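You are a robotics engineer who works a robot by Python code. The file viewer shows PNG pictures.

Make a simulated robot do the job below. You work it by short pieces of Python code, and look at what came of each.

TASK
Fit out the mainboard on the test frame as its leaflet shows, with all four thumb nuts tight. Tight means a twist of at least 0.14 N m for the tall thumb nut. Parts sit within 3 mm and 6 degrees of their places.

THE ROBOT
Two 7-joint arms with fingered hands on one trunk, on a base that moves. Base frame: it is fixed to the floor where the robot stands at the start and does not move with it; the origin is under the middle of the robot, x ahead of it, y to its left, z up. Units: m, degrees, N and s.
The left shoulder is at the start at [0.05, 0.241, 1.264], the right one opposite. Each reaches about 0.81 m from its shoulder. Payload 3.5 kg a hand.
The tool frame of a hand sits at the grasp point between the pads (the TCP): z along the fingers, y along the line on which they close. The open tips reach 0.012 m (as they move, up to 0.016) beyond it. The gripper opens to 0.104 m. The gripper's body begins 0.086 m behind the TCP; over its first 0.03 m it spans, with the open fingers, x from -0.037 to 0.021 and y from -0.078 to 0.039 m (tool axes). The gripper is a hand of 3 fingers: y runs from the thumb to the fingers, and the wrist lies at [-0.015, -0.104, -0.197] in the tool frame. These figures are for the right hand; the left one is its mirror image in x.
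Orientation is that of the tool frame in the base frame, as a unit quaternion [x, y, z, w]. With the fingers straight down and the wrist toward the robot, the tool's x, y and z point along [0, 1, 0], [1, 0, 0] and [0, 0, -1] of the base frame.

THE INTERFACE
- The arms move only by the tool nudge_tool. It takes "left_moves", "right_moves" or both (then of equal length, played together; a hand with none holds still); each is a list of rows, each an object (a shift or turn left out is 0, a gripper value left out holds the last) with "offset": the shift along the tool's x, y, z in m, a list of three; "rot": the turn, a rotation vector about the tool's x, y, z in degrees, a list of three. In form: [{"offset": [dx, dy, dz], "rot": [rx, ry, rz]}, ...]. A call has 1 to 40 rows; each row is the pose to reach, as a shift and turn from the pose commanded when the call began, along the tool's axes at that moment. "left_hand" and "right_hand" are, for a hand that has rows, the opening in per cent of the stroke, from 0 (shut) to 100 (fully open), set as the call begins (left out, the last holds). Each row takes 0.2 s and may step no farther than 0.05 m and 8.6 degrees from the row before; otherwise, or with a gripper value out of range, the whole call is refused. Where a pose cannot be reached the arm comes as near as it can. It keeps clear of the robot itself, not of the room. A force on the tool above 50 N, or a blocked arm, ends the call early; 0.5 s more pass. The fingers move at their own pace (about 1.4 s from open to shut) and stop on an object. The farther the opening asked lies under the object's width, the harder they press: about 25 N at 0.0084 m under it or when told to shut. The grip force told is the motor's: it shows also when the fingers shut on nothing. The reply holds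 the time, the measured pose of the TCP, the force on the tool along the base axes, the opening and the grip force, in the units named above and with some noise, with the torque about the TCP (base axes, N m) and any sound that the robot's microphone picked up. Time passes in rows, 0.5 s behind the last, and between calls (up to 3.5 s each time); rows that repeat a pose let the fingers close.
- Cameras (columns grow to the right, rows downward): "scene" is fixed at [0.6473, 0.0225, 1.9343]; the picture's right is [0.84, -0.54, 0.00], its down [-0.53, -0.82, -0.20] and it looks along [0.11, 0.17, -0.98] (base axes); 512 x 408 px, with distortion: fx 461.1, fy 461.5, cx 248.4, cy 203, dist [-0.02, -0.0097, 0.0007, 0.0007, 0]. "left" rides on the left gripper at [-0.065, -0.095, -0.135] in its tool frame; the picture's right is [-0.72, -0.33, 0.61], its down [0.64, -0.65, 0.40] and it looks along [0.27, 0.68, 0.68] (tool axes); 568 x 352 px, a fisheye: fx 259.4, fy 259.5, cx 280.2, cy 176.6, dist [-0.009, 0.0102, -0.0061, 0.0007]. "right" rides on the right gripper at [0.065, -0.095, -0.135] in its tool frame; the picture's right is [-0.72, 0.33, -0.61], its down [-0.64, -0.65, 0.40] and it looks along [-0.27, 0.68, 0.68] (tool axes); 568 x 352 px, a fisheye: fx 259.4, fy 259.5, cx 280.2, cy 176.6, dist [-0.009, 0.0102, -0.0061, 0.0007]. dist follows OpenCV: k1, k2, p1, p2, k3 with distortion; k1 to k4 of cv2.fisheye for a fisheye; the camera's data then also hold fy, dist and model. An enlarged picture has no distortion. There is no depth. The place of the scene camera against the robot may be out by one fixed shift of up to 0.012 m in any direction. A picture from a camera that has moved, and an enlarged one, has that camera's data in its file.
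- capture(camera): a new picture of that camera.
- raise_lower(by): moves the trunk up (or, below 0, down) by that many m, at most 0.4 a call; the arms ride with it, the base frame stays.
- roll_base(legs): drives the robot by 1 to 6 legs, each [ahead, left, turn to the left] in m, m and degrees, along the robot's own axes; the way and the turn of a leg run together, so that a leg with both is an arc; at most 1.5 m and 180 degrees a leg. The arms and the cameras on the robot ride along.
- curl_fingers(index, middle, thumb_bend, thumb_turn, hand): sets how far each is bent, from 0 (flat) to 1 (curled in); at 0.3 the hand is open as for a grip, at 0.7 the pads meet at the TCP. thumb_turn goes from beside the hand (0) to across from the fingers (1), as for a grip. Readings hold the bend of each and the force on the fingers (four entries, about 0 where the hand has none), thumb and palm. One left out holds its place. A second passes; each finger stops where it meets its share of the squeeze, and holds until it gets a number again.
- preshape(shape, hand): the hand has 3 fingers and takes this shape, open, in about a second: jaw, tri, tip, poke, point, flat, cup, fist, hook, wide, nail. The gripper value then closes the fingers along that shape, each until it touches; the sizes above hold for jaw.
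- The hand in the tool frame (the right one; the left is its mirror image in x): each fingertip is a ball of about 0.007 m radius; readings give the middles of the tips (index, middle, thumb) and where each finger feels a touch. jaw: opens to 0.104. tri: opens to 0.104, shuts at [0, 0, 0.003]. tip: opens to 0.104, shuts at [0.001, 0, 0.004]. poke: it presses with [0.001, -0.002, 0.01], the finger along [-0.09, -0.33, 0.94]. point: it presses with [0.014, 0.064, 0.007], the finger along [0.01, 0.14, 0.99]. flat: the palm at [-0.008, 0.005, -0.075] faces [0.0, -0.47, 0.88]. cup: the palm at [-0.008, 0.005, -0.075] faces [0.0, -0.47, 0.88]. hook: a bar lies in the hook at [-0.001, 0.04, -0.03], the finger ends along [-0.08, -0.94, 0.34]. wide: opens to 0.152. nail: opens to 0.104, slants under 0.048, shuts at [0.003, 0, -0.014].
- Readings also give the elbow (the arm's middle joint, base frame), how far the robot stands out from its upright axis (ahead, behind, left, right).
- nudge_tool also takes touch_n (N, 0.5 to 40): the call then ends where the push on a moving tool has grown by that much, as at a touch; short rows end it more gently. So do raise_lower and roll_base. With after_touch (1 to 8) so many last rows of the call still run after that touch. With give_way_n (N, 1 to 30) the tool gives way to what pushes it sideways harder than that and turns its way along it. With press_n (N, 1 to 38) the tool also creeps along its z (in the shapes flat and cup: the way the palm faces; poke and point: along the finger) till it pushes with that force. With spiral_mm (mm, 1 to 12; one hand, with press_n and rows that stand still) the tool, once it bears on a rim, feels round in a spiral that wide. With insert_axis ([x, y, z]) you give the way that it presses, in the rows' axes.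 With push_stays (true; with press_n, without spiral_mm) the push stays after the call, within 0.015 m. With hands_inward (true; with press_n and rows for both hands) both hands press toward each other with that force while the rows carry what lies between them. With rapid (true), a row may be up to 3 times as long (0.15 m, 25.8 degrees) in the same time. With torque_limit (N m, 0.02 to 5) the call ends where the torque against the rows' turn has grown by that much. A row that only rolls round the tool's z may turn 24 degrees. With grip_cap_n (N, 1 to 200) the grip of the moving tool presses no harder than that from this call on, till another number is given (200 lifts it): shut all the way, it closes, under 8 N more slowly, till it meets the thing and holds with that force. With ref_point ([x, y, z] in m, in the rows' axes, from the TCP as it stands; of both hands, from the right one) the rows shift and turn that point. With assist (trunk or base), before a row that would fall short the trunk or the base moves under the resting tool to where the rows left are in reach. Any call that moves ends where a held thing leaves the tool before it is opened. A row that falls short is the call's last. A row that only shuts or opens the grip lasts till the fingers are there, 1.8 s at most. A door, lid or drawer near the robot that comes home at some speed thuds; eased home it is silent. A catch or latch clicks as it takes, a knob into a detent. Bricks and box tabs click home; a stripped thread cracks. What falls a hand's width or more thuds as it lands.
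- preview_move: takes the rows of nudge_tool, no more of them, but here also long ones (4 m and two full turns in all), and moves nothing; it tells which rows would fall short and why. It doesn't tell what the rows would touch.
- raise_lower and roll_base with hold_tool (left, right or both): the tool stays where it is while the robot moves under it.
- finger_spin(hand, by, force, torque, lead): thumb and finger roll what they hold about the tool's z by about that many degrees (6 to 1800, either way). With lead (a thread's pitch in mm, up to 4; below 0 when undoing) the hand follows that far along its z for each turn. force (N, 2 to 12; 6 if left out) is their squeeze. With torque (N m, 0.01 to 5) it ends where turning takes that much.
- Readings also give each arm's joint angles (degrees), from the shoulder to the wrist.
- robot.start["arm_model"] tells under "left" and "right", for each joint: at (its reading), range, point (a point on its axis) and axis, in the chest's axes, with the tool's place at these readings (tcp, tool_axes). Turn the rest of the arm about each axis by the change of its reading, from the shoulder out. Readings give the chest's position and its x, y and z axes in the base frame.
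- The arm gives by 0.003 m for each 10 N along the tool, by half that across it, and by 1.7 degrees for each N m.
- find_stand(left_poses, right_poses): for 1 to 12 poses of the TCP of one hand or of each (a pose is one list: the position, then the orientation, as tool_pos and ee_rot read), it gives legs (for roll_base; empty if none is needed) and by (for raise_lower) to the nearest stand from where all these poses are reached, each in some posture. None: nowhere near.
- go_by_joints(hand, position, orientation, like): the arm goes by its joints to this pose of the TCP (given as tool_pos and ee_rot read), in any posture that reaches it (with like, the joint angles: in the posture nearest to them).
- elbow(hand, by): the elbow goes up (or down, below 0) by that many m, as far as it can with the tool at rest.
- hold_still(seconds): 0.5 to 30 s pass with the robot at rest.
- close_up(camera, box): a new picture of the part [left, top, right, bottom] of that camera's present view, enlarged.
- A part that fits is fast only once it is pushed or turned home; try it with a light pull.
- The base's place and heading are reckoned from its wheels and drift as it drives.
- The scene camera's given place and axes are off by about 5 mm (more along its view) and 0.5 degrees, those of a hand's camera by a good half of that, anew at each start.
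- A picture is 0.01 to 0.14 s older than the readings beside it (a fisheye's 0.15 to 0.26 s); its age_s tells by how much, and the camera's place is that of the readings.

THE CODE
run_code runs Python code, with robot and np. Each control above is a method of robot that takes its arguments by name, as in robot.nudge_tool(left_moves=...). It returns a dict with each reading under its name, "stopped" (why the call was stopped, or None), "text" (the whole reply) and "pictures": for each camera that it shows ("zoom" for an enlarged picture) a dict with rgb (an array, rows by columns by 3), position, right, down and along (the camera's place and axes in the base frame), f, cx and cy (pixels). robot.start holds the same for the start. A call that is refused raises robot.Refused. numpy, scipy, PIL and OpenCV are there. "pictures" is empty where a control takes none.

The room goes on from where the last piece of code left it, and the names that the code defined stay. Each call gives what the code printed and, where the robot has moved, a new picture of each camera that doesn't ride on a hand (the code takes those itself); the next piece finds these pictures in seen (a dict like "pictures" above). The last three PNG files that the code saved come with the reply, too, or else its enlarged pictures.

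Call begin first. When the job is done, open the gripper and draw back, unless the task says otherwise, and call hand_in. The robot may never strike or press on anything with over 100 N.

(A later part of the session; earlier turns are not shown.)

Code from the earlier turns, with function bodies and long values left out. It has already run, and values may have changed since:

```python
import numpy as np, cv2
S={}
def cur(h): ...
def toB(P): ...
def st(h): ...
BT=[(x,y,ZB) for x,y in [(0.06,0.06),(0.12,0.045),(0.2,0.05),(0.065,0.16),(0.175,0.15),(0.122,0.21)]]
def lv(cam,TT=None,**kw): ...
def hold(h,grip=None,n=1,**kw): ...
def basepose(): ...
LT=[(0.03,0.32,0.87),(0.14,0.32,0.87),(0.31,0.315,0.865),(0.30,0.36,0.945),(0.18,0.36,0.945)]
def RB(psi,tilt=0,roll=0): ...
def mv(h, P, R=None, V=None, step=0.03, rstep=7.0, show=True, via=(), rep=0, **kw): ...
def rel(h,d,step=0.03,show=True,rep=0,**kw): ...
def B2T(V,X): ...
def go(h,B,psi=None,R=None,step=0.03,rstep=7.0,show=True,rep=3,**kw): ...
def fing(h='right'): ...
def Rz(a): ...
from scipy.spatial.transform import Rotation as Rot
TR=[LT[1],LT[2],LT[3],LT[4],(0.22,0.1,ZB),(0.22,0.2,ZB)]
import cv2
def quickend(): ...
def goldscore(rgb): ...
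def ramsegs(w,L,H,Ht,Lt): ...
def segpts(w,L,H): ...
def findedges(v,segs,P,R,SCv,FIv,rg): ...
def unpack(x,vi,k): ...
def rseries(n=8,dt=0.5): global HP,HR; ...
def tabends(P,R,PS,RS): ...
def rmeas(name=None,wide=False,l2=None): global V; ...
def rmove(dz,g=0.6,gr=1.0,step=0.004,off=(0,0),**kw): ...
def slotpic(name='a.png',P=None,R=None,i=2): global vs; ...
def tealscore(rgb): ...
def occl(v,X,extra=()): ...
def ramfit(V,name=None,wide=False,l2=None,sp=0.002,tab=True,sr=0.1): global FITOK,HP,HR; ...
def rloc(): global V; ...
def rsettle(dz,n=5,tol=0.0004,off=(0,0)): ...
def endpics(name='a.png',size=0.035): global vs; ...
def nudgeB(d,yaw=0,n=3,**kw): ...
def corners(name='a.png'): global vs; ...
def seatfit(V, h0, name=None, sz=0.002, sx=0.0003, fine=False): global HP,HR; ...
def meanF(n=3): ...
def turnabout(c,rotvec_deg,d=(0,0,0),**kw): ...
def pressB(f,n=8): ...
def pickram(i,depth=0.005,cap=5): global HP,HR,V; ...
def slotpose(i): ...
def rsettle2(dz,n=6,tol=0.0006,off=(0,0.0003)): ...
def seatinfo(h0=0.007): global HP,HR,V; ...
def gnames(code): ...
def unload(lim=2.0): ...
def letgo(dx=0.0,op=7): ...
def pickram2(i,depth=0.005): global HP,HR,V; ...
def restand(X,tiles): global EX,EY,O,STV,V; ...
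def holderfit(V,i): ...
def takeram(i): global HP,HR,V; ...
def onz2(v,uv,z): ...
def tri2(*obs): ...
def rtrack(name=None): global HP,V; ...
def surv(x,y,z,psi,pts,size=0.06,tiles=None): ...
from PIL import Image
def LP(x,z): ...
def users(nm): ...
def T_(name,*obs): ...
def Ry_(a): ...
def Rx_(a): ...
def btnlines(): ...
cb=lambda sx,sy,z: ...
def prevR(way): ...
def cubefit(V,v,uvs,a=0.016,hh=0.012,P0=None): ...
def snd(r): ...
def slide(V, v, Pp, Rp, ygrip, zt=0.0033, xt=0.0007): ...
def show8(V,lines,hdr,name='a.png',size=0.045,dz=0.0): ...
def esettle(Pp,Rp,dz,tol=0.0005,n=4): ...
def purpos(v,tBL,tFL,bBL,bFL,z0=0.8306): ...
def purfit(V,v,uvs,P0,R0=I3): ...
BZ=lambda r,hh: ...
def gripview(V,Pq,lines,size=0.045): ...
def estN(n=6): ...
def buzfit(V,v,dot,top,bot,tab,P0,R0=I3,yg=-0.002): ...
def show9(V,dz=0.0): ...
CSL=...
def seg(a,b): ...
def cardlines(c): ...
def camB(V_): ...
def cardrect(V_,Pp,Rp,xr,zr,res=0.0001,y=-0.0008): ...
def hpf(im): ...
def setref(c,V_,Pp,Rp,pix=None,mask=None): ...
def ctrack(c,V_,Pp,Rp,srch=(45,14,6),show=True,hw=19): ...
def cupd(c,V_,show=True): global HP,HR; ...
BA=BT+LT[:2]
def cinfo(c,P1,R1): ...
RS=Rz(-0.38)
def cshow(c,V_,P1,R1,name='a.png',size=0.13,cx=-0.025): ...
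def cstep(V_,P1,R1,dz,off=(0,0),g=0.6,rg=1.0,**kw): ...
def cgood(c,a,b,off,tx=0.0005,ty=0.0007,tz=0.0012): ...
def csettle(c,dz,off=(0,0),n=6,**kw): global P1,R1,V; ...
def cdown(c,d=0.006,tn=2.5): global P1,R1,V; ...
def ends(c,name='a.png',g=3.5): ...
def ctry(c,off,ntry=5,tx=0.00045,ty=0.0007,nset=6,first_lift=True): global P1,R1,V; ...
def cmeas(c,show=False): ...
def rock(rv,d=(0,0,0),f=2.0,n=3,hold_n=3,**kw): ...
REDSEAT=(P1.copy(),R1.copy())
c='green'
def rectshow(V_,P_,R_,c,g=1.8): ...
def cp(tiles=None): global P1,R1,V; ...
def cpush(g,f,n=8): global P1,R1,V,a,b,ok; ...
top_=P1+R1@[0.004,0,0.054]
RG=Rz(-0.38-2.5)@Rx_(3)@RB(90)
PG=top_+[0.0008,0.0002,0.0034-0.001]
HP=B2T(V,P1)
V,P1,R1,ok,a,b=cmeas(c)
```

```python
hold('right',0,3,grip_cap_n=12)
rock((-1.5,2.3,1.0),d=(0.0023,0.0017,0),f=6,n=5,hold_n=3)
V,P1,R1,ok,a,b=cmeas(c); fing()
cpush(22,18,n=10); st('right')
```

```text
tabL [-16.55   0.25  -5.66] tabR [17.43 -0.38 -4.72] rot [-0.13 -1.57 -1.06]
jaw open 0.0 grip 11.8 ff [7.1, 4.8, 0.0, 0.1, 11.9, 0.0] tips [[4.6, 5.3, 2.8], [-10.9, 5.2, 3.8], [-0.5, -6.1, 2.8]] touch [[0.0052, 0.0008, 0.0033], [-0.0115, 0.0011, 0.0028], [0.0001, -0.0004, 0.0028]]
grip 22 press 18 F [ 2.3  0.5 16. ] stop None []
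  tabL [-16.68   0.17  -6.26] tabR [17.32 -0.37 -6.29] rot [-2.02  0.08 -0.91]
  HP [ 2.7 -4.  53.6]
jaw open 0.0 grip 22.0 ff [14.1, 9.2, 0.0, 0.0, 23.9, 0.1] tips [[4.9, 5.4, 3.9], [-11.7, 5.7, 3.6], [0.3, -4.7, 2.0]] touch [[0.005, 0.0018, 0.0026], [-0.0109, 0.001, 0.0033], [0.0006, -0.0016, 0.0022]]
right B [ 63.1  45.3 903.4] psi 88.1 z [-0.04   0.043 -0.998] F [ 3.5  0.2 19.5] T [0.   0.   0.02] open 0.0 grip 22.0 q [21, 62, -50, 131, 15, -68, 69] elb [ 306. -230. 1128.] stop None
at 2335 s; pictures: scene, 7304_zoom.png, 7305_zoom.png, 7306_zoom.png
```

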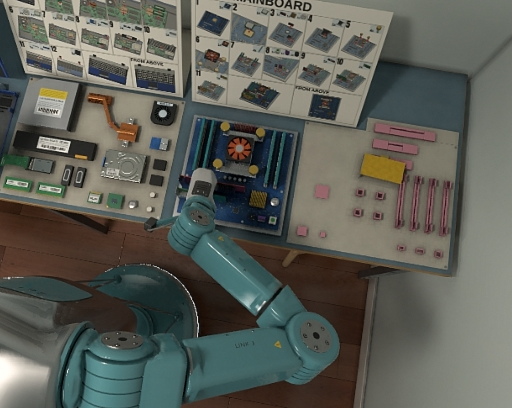

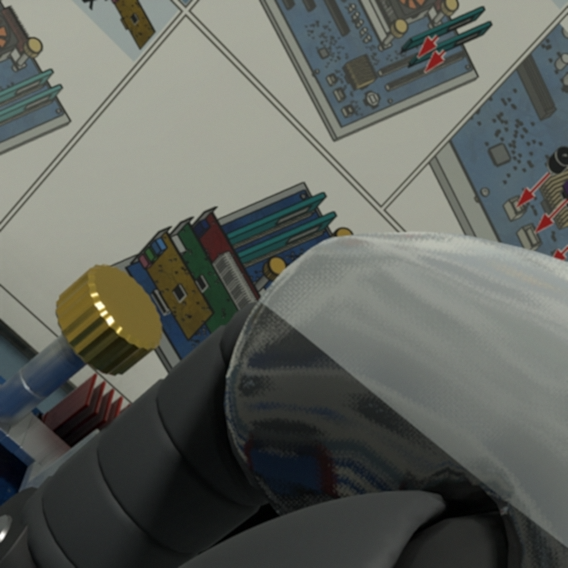

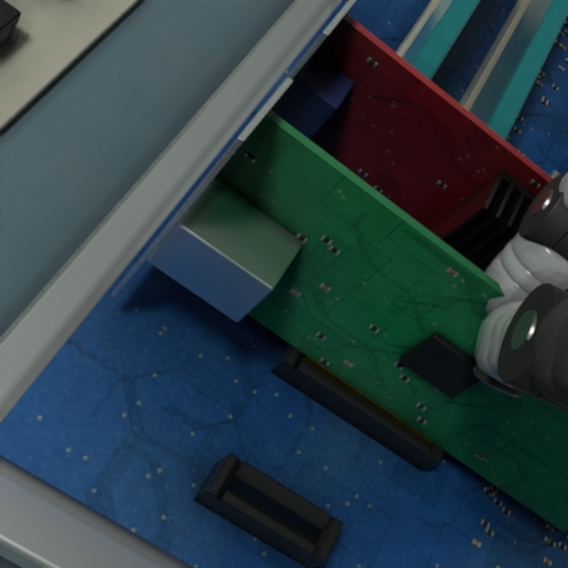

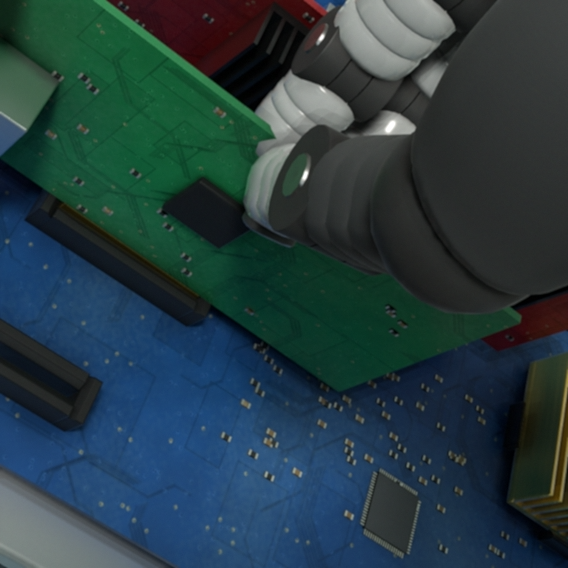

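```python
rock((0,0,0.6),d=(0,-0.0014,0),f=14,n=3,hold_n=2)
V,P1,R1,ok,a,b=cmeas(c)
unload(4.0)
hold('right',0,3,grip_cap_n=2)
V,P1,R1,ok,a,b=cmeas(c)
hold('right',6,3); fing(); st('right')
rel('right',(0,0,0.02),step=0.004,rep=2)
V=lv('right',BA)
for xx in (-0.03,0.02): V.look(P1+[xx,0,0.028],0.07,None,n=700)
P1,R1,ok=ctrack(c,V,P1,R1); cinfo(c,P1,R1); GREENSEAT=(P1.copy(),R1.copy())
cshow(c,V,P1,R1,size=0.16,cx=0);
```

```text
tabL [-16.59   0.33  -6.38] tabR [17.4  -0.25 -6.41] rot [-0.56  0.05 -0.98]
F [ 2.8  1.  13.8]
F [2.5 0.6 9.8]
F [1.4 0.9 3.8]
  tabL [-16.69   0.33  -6.11] tabR [17.31 -0.25 -6.17] rot [ 1.41  0.07 -0.98]
jaw open 0.0053 grip 0.0 ff [0.0, 0.1, 0.0, 0.1, 0.0, 0.1] tips [[6.5, 10.1, 3.3], [-10.8, 10.0, 4.1], [0.3, -11.2, 3.2]] touch None
right B [ 62.9  42.9 905. ] psi 88.5 z [-0.038  0.033 -0.999] F [-0.5  0.1 -0.4] T [-0.01  0.01  0.03] open 0.0053 grip 0.0 q [21, 63, -49, 132, 16, -68, 69] elb [ 309. -229. 1130.] stop None
right B [ 62.3  41.9 923.4] psi 88.6 z [-0.037  0.031 -0.999] F [-0.1  0.   0.3] T [0.01 0.02 0.01] open 0.0054 grip 0.0 q [23, 64, -48, 134, 19, -71, 68] elb [ 313. -228. 1137.] stop None
loc right [120, 140] rms 0.27 sd [0.13 0.06 0.14] tcp [ 62.33  42.23 922.49] vs read [ 0.   0.2 -0.3] rot [ 0.04 -0.01 -0.11]
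track n 27 med 0.023 max 0.19 shift [-0.03  0.08 -0.05] rot [-0.    0.01  0.02] True
  tabL [-16.72   0.4   -6.15] tabR [17.28 -0.17 -6.21] rot [ 1.4   0.08 -0.97]
at 2345 s; pictures: scene, a.png
```

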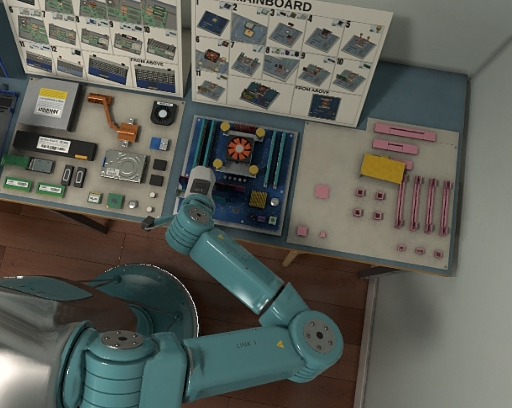

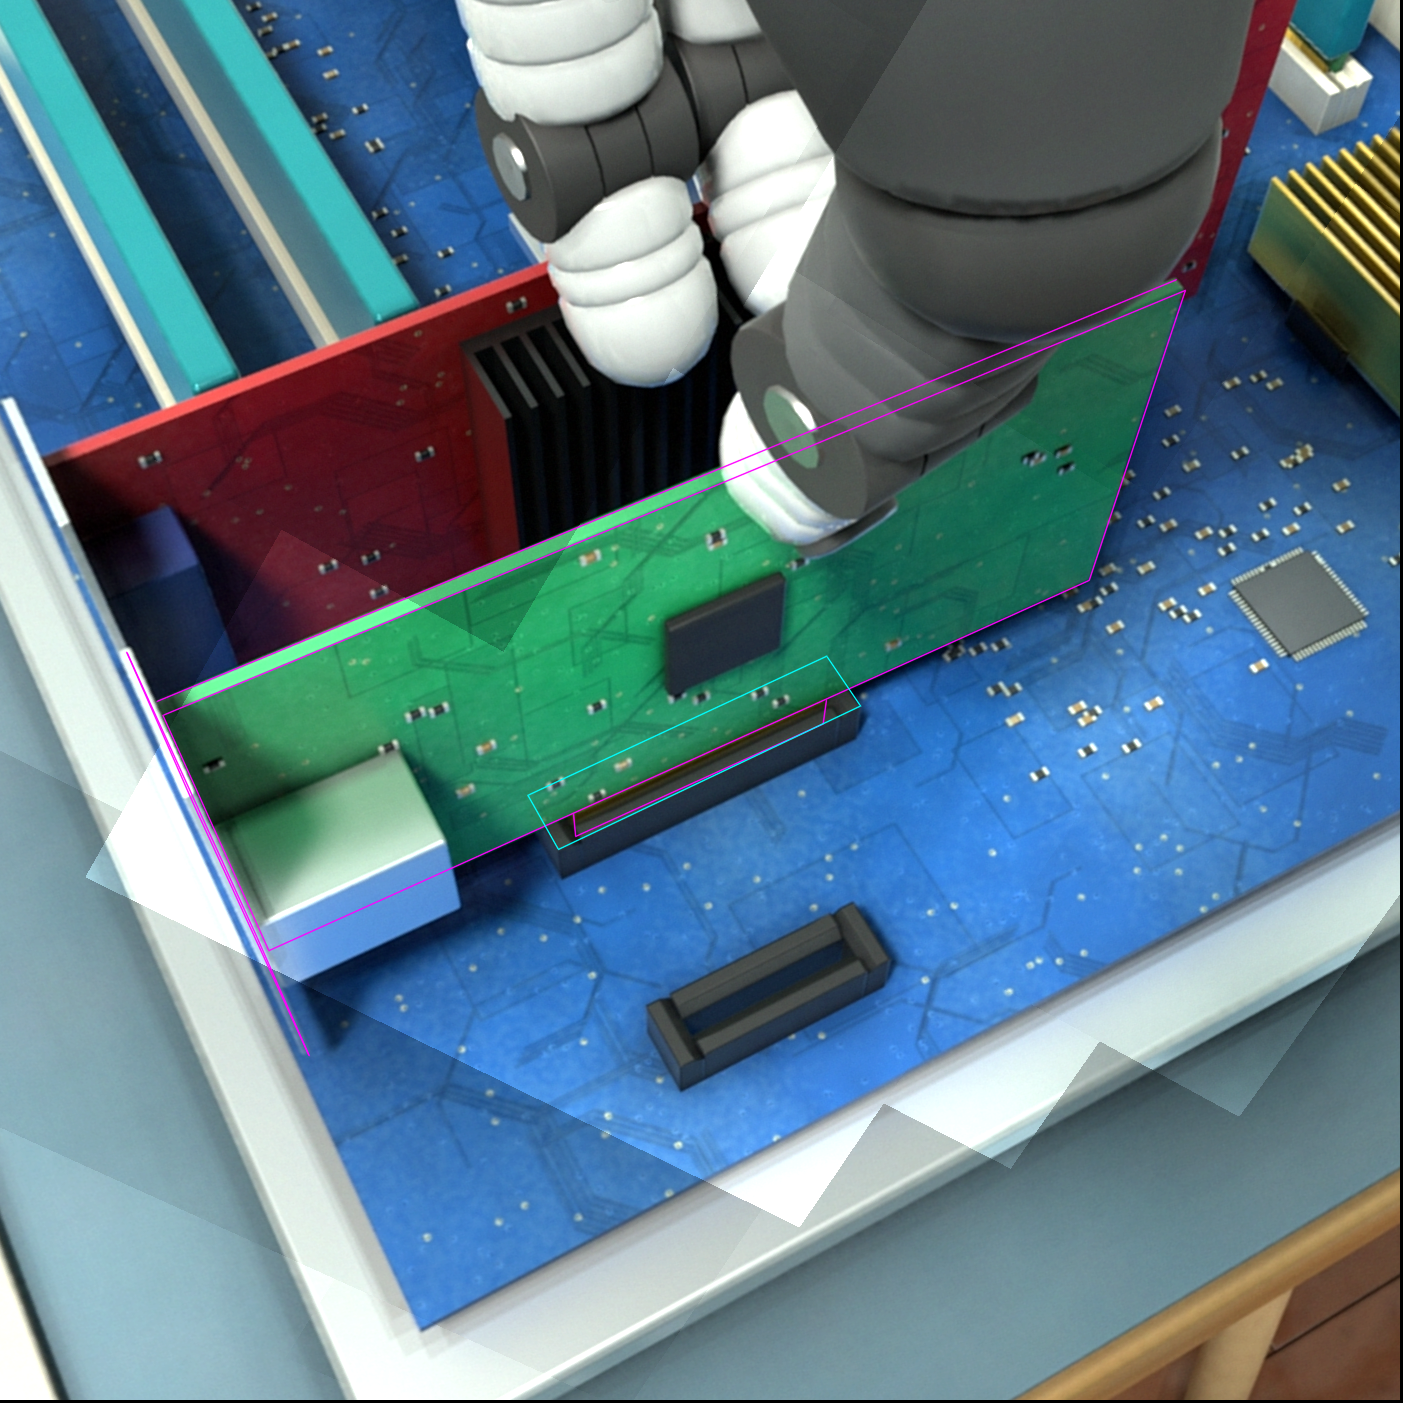

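```python
rel('right',(0,0,0.05),step=0.012,rep=1,show=False)
go('right',(0.075,0.07,0.975),88)
V=lv('right',BA)
Pq,Rq=REDSEAT[0],REDSEAT[1]
for xx in (-0.055,-0.005): V.look(Pq+Rq@[xx,0,0.028],0.07,None,n=700)
P2,R2,ok=ctrack('red',V,Pq,Rq); print(ok,(P2-CSL['red'])*1000,np.degrees(Rot.from_matrix(R2@RS.T).as_rotvec()))
st('left')
print(robot.start['pictures']['scene']['position'], toB(np.array(robot.start['pictures']['scene']['position'])) if 'toB' in globals() else '')
cshow('red',V,P2,R2,size=0.18,cx=0);
```

```text
right B [ 75.7  67.7 975.1] psi 88.3 z [ 0.003 -0.003 -1.   ] F [0.7 0.4 0.6] T [-0.01 -0.01  0.01] open 0.0054 grip 0.1 q [32, 63, -44, 134, 32, -79, 61] elb [ 310. -202. 1149.] stop None
loc right [165, 134] rms 0.25 sd [0.15 0.1  0.14] tcp [ 75.43  68.53 974.75] vs read [-0.4  1.4 -0.3] rot [-0.02 -0.   -0.09]
track n 22 med 0.032 max 0.11 shift [ 0.02 -0.08 -0.14] rot [ 1.14 -0.03 -0.29] True
True [ 0.3658  0.3157 -0.5645] [ 1.5122 -0.0234 -0.3723]
left B [-426.9   53.2 1040.4] psi 70.1 z [-0.001  0.004 -1.   ] F [ 0.5 -1.  -0.2] T [ 0.01 -0.01 -0.02] open 0.1036 grip 0.0 q [72, 73, -74, 137, 54, -65, 49] elb [-710. -189. 1236.] stop None
[0.6473 0.0225 1.9343] [ 0.2072 -0.1638  1.9343]
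at 2347 s; pictures: scene, a.png
```

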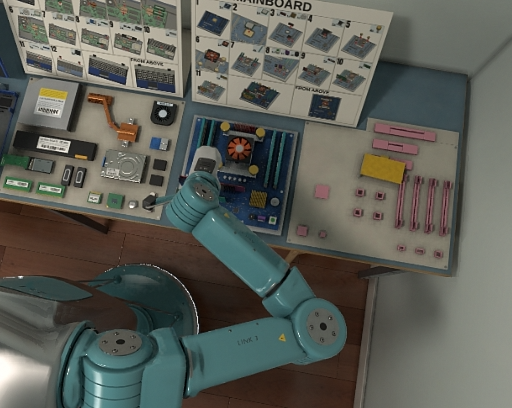

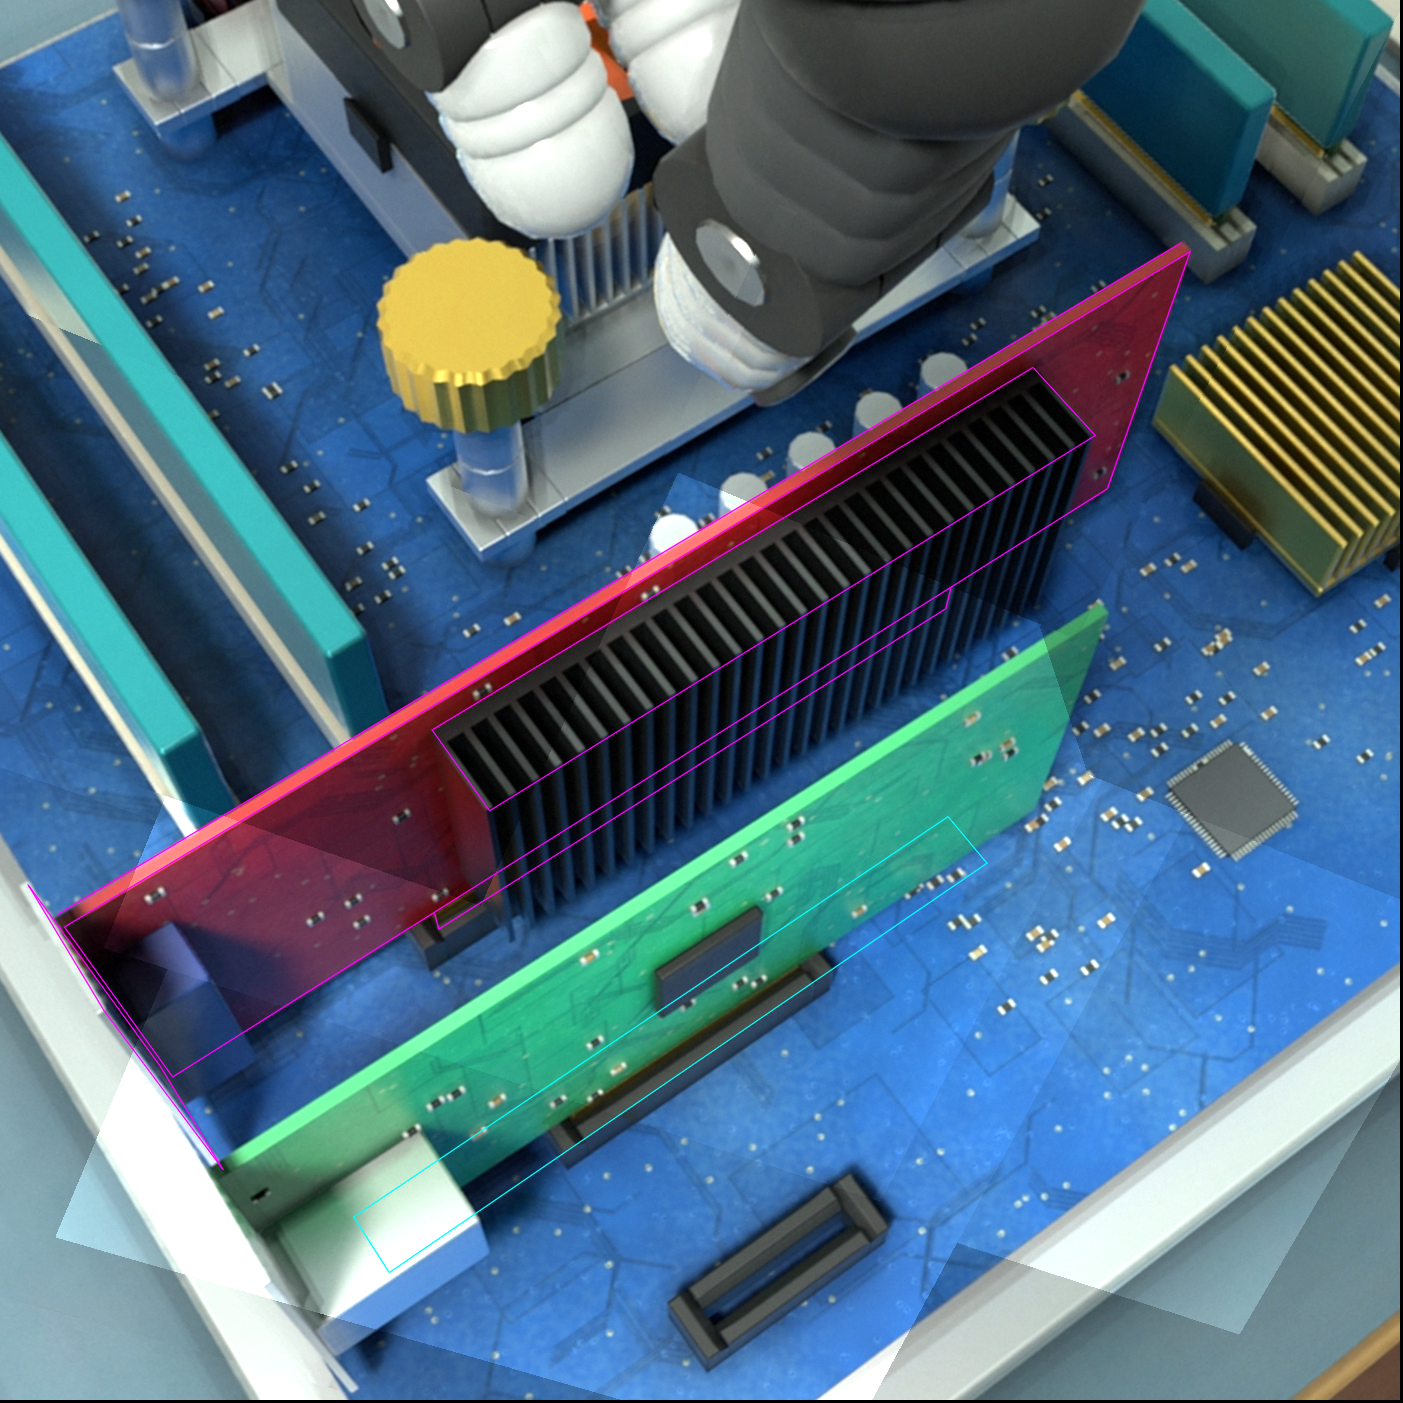

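```python
go('right',(0.13,0.08,1.0),75)
print(restand(0.06,BT+LT[:5])); print(basepose())
go('right',(0.40,0.08,1.02),85)
SC=np.array([0.2072,-0.1638,1.9343]); Pv=np.array([0.36,0.10,1.15])
xa=SC-Pv; xa/=np.linalg.norm(xa); za=np.array([-0.3,1,0.]); za-=xa*(za@xa); za/=np.linalg.norm(za); Rv=np.column_stack([xa,np.cross(za,xa),za])
print(Rv.round(2))
def Rsc(th,psi=84.7): return Rz(psi-90)@Rx_(90-th)@RB(90)
print(Rsc(50).round(2))
print(prevR([(np.array([0.40,0.08,1.1]),Rsc(50)),(Pv,Rv)]))
for th in (45,55,65): print(th,prevR([(np.array([0.47,0.14,0.95]),Rsc(th)),(np.array([0.468,0.172,0.84]),Rsc(th))]))
```

```text
right B [ 129.9   81.9 1001.4] psi 74.9 z [-0.003 -0.005 -1.   ] F [-0.6  0.5  1. ] T [ 0.    0.01 -0.03] open 0.0054 grip 0.0 q [33, 68, -38, 132, 37, -83, 68] elb [ 325. -210. 1175.] stop None
base (array([ 0.0616, -0.3384]), np.float64(90.83447510311672)) None
loc right [145, 393] rms 0.20 sd [0.1  0.14 0.14] tcp [ 375.4    92.   1000.59] vs read [ 0.7  0.4 -0.9] rot [-0.07 -0.05  0.02]
frame moved [-0.7 -0.3] -0.02 resid [[-0.0, -0.0, -0.9]]
loc right [146, 384] rms 0.19 sd [0.1  0.14 0.14] tcp [ 375.42   92.05 1000.66] vs read [ 0.   0.1 -0.8] rot [-0.09 -0.05  0.  ]
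right B [ 375.7   91.8 1001.7] psi 75.2 z [-0.003 -0.003 -1.   ] F [-0.   0.6  0. ] T [-0.04  0.01  0.  ] open 0.0054 grip 0.0 q [33, 68, -38, 132, 37, -83, 68] elb [ 573. -199. 1170.] stop None
True
(array([ 0.0629, -0.338 ]), np.float64(90.85702280397784))
right B [ 401.2   78.1 1019. ] psi 85.0 z [ 0.003 -0.003 -1.   ] F [-0.4  1.3  1.1] T [ 0.01  0.02 -0.01] open 0.0054 grip 0.1 q [30, 81, -34, 132, 47, -68, 59] elb [ 594. -237. 1228.] stop None
[[-0.18  0.92 -0.34]
 [-0.31  0.28  0.91]
 [ 0.93  0.27  0.24]]
[[-1.    0.07  0.06]
 [ 0.09  0.76  0.64]
 [ 0.    0.64 -0.77]]
right hand would fall short: row 1, 2 (row 1: joint 4 at its end (1 is at the shoulder); short by 0.041 m and 20.0 degrees; another posture of the arm reaches the last pose; with assist the robot looks for a place from which the rows are in reach)
right fingertips at the last pose, as now bent (base frame): [[0.947, 0.112, 1.159], [0.953, 0.114, 1.143], [0.93, 0.121, 1.148]]
45 every row is in reach
right fingertips at the last pose, as now bent (base frame): [[1.07, 0.104, 0.844], [1.082, 0.091, 0.844], [1.063, 0.089, 0.83]]
55 every row is in reach
right fingertips at the last pose, as now bent (base frame): [[1.071, 0.104, 0.842], [1.082, 0.091, 0.842], [1.061, 0.088, 0.831]]
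65 every row is in reach
right fingertips at the last pose, as now bent (base frame): [[1.071, 0.104, 0.84], [1.082, 0.092, 0.84], [1.06, 0.087, 0.832]]
at 2352 s; pictures: scene, 7392_zoom.png, 7393_zoom.png, 7394_zoom.png
```

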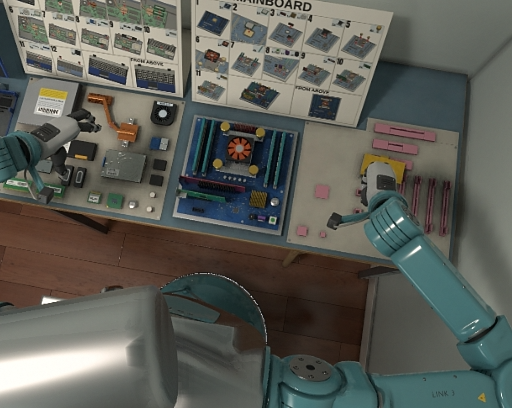

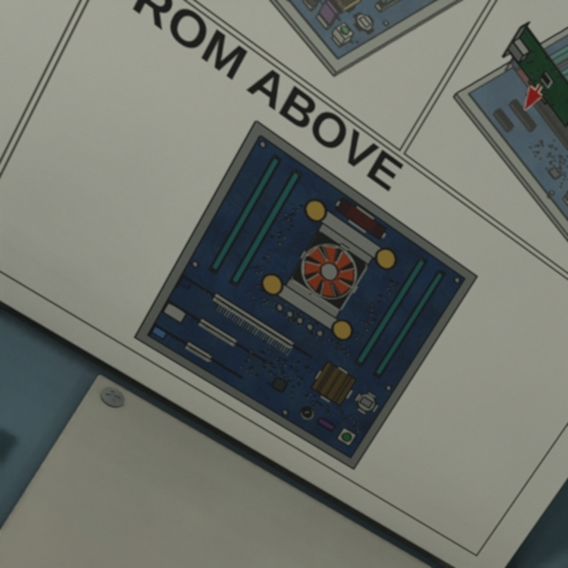

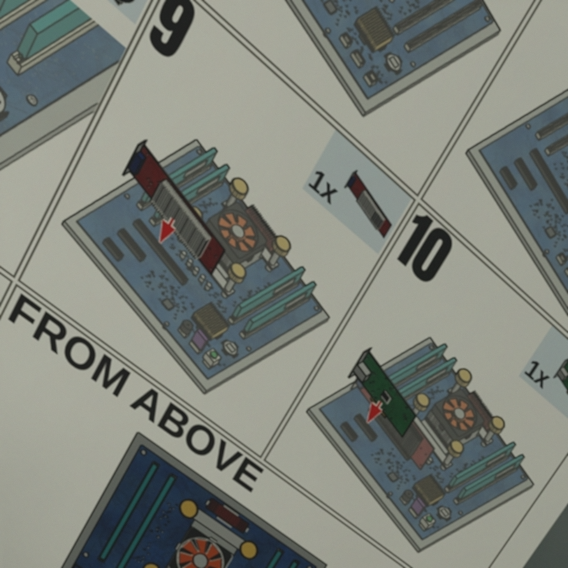

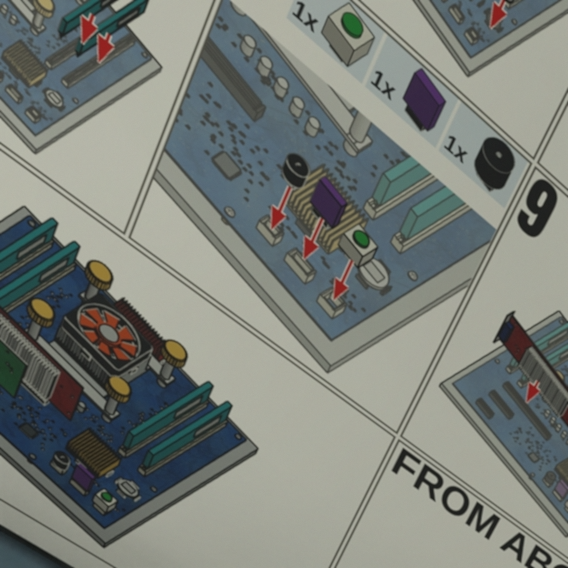

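```python
for Pv,zz in [(np.array([0.47,0.24,1.10]),[-0.2,1,0.]),(np.array([0.50,0.26,1.08]),[0.0,1,0.]),(np.array([0.45,0.22,1.06]),[-0.4,1,0.])]:
    xa=SC-Pv; xa/=np.linalg.norm(xa); za=np.array(zz); za-=xa*(za@xa); za/=np.linalg.norm(za); Rv=np.column_stack([xa,np.cross(za,xa),za])
    print(Pv,prevR([(np.array([0.47,0.2,1.02]),Rsc(55)),(Pv,Rv)]).split('\n')[0])
```

```text
[0.47 0.24 1.1 ] every row is in reach
[0.5  0.26 1.08] every row is in reach
[0.45 0.22 1.06] every row is in reach
at 2352 s; pictures: scene
```

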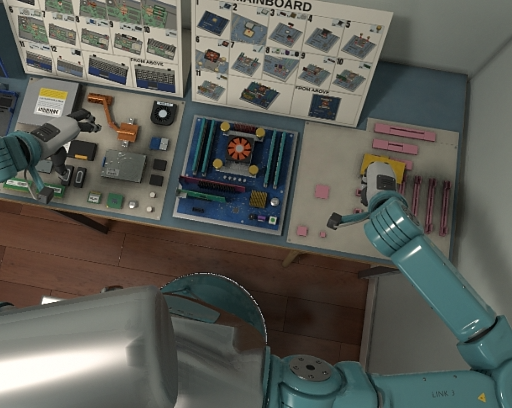

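```python
Pv=np.array([0.47,0.24,1.10]); xa=SC-Pv; xa/=np.linalg.norm(xa); za=np.array([-0.2,1,0.]); za-=xa*(za@xa); za/=np.linalg.norm(za); Rv=np.column_stack([xa,np.cross(za,xa),za])
hold('right',16,1)
mv('right',np.array([0.46,0.18,1.0]),Rsc(70),None,step=0.025,rep=0)
mv('right',np.array([0.47,0.2,1.02]),Rsc(55),None,step=0.025,rep=0)
mv('right',Pv,Rv,None,step=0.025,rep=3)
fing()
p_=robot.capture(camera='scene')['pictures']['scene']
def pjs(p_,Pw):
    d_=np.array(Pw)-np.array(p_['position']); return np.array([p_['cx']+p_['f']*(d_@np.array(p_['right']))/(d_@np.array(p_['along'])),p_['cy']+p_['f']*(d_@np.array(p_['down']))/(d_@np.array(p_['along']))])
Pw,Rw=cur('right'); Rw=np.array(Rw)
uv=pjs(p_,Pw+Rw@[0,-0.02,-0.05]); print(uv)
z_=robot.close_up(camera='scene',box=[int(uv[0]-48),int(uv[1]-48),int(uv[0]+48),int(uv[1]+48)])['pictures']['zoom']
def toolplane(z_,Pw,Rw,x0=0,yr=(-0.11,0.06),zr=(-0.15,0.03),res=0.00015):
    ys=np.arange(yr[0],yr[1],res); zs=np.arange(zr[0],zr[1],res); Y_,Z_=np.meshgrid(ys,zs)
    W_=np.stack([np.full_like(Y_,x0),Y_,Z_],-1)@Rw.T+Pw-np.array(z_['position'])
    al=W_@np.array(z_['along']); u_=z_['cx']+z_['f']*(W_@np.array(z_['right']))/al; v_=z_['cy']+z_['f']*(W_@np.array(z_['down']))/al
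    im=cv2.remap(np.array(z_['rgb'],np.uint8),u_.astype(np.float32),v_.astype(np.float32),cv2.INTER_CUBIC); im=np.clip(im*1.5,0,255).astype(np.uint8)
    for yy in np.arange(yr[0],yr[1],0.01): im[::6,int((yy-yr[0])/res)]=(255,255,0) if abs(yy)>1e-6 else (255,0,0)
    for zz in np.arange(zr[0],zr[1],0.01): im[int((zz-zr[0])/res),::6]=(255,255,0) if abs(zz)>1e-6 else (255,0,0)
    for t_ in S['right_fingertips']: cv2.circle(im,(int((t_[1]-yr[0])/res),int((t_[2]-zr[0])/res)),int(0.007/res),(0,255,255),1)
    return im
Image.fromarray(toolplane(z_,Pw,Rw)).save('a.png')
```

```text
right B [ 461.8  181.8 1003.1] psi 84.6 z [ 0.027  0.342 -0.939] F [ 0.3 -1.1 -0.3] T [-0.01 -0.01  0.02] open 0.0156 grip 0.1 q [23, 76, -34, 114, 23, -43, 63] elb [ 585. -231. 1196.] stop None
right B [ 468.2  201.  1017.6] psi 84.9 z [ 0.058  0.572 -0.818] F [-0.5  0.4  0.5] T [ 0.01 -0.04  0.  ] open 0.0156 grip 0.2 q [10, 72, -25, 114, -6, -36, 81] elb [ 582. -247. 1175.] stop None
right B [ 469.9  238.7 1097.4] psi 11.3 z [-0.315  0.888  0.334] F [-0.4  0.7 -0.1] T [-0.01 -0.01 -0.02] open 0.0156 grip 0.1 q [17, -1, 30, 84, -26, 27, 105] elb [ 308. -196.  987.] stop None
jaw open 0.0156 grip 0.1 ff [0.1, 0.0, 0.1, 0.0, 0.1, 0.0] tips [[5.2, 14.7, 4.6], [-11.0, 14.4, 3.4], [-0.1, -16.5, 3.1]] touch None
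[410.2415 138.3689]
at 2359 s; pictures: scene, a.png
```

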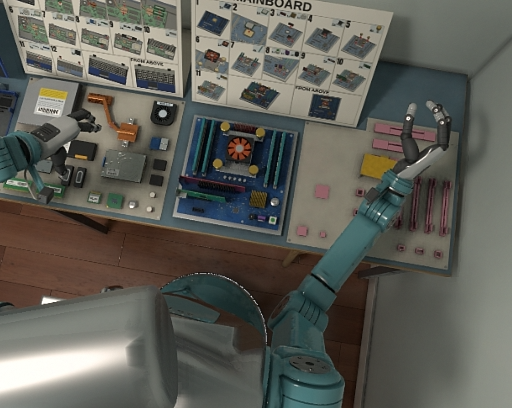

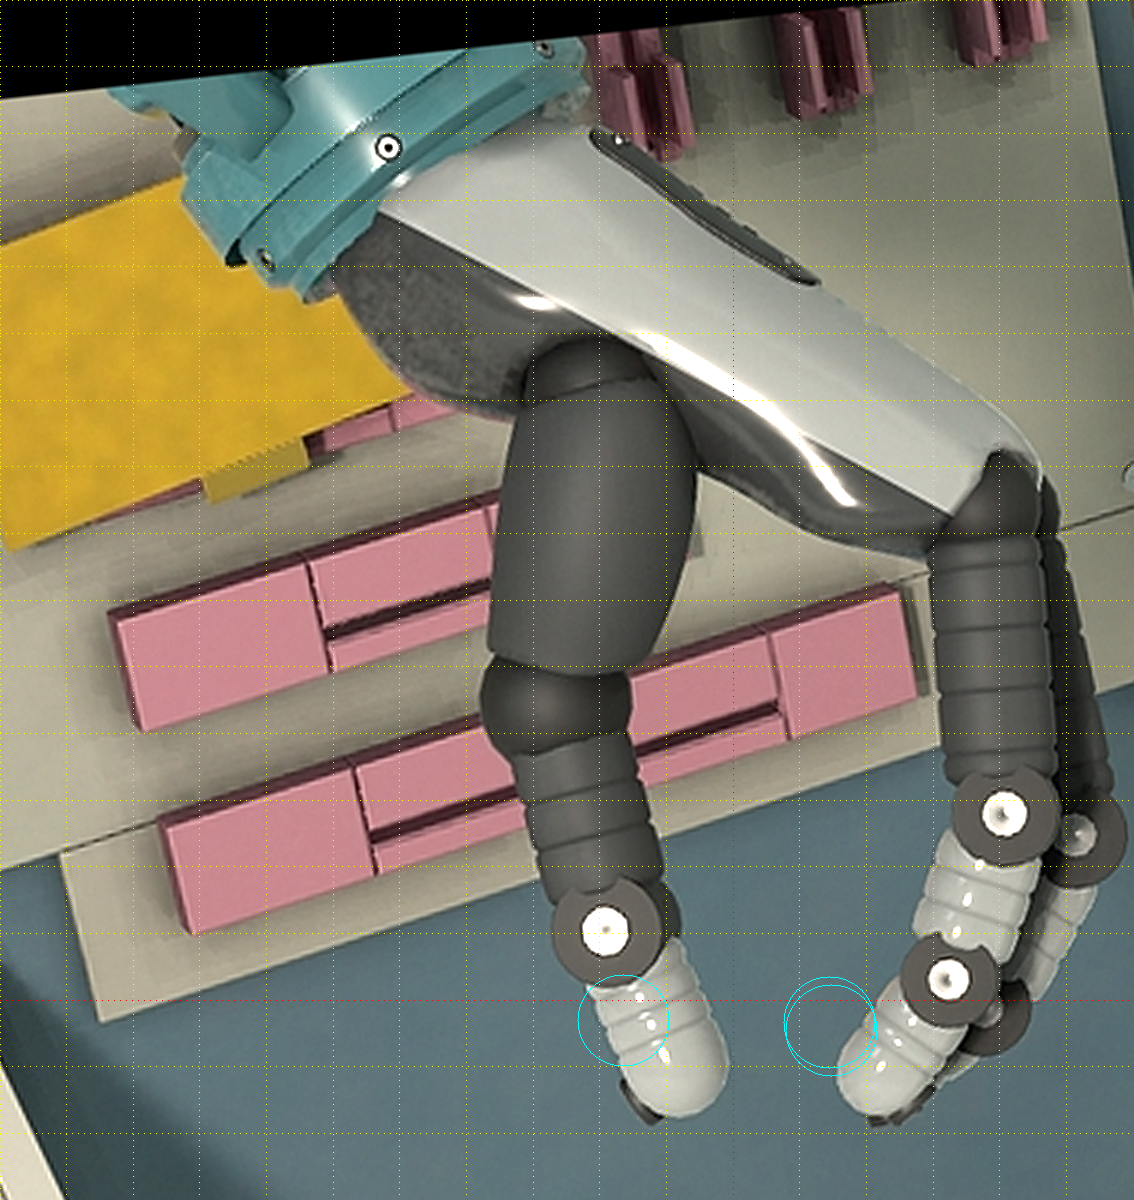

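```python
HANDPROF=toolplane(z_,Pw,Rw)
mv('right',np.array([0.47,0.2,1.02]),Rsc(55),None,step=0.025,rep=1)
YV=[]
for P_,th in [((0.50,0.15,0.93),70),((0.56,0.16,0.91),62)]:
    mv('right',np.array(P_),Rsc(th),None,step=0.02,rep=3)
    V=lv('right',TR); print(V.loc)
    for T0 in [(0.43,0.17,0.835),(0.475,0.17,0.835),(0.52,0.17,0.835),(0.43,0.22,0.835),(0.475,0.22,0.835),(0.52,0.22,0.835),(0.45,0.12,0.83)]: V.look(np.array(T0),0.06,None,n=700)
    YV.append((V,V.look(np.array([0.473,0.18,0.835]),0.15,None,n=1400,gain=1.5)))
Image.fromarray(YV[0][1]['rgb']).save('a.png'); Image.fromarray(YV[1][1]['rgb']).save('b.png')
```

```text
right B [ 469.7  200.6 1020.3] psi 84.6 z [ 0.05  0.57 -0.82] F [-0.   0.8 -0.1] T [ 0.02 -0.02 -0.01] open 0.0156 grip 0.0 q [14, 75, -29, 114, -7, -36, 84] elb [ 588. -245. 1187.] stop None
right B [500.1 150.2 932.1] psi 84.9 z [ 0.034  0.343 -0.939] F [-0.7  0.2  0.4] T [ 0.01  0.01 -0.01] open 0.0156 grip 0.2 q [9, 79, -35, 108, 4, -30, 81] elb [ 590. -249. 1203.] stop None
loc right [0, 347] rms 0.11 sd [0.14 0.22 0.28] tcp [499.56 149.87 932.06] vs read [-0.4  1.  -0.1] rot [ 0.07 -0.01 -0.07]
True
right B [558.4 159.9 909.9] psi 84.6 z [ 0.042  0.466 -0.884] F [-0.2 -0.1  0.8] T [0.   0.   0.01] open 0.0156 grip 0.1 q [-3, 72, -21, 94, -23, -16, 98] elb [ 583. -270. 1168.] stop None
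loc right [0, 110] rms 0.07 sd [0.43 0.39 0.55] tcp [557.9  160.69 909.61] vs read [ 0.2  1.3 -0.2] rot [ 0.02 -0.01  0.01]
True
at 2366 s; pictures: scene, a.png, b.png
```

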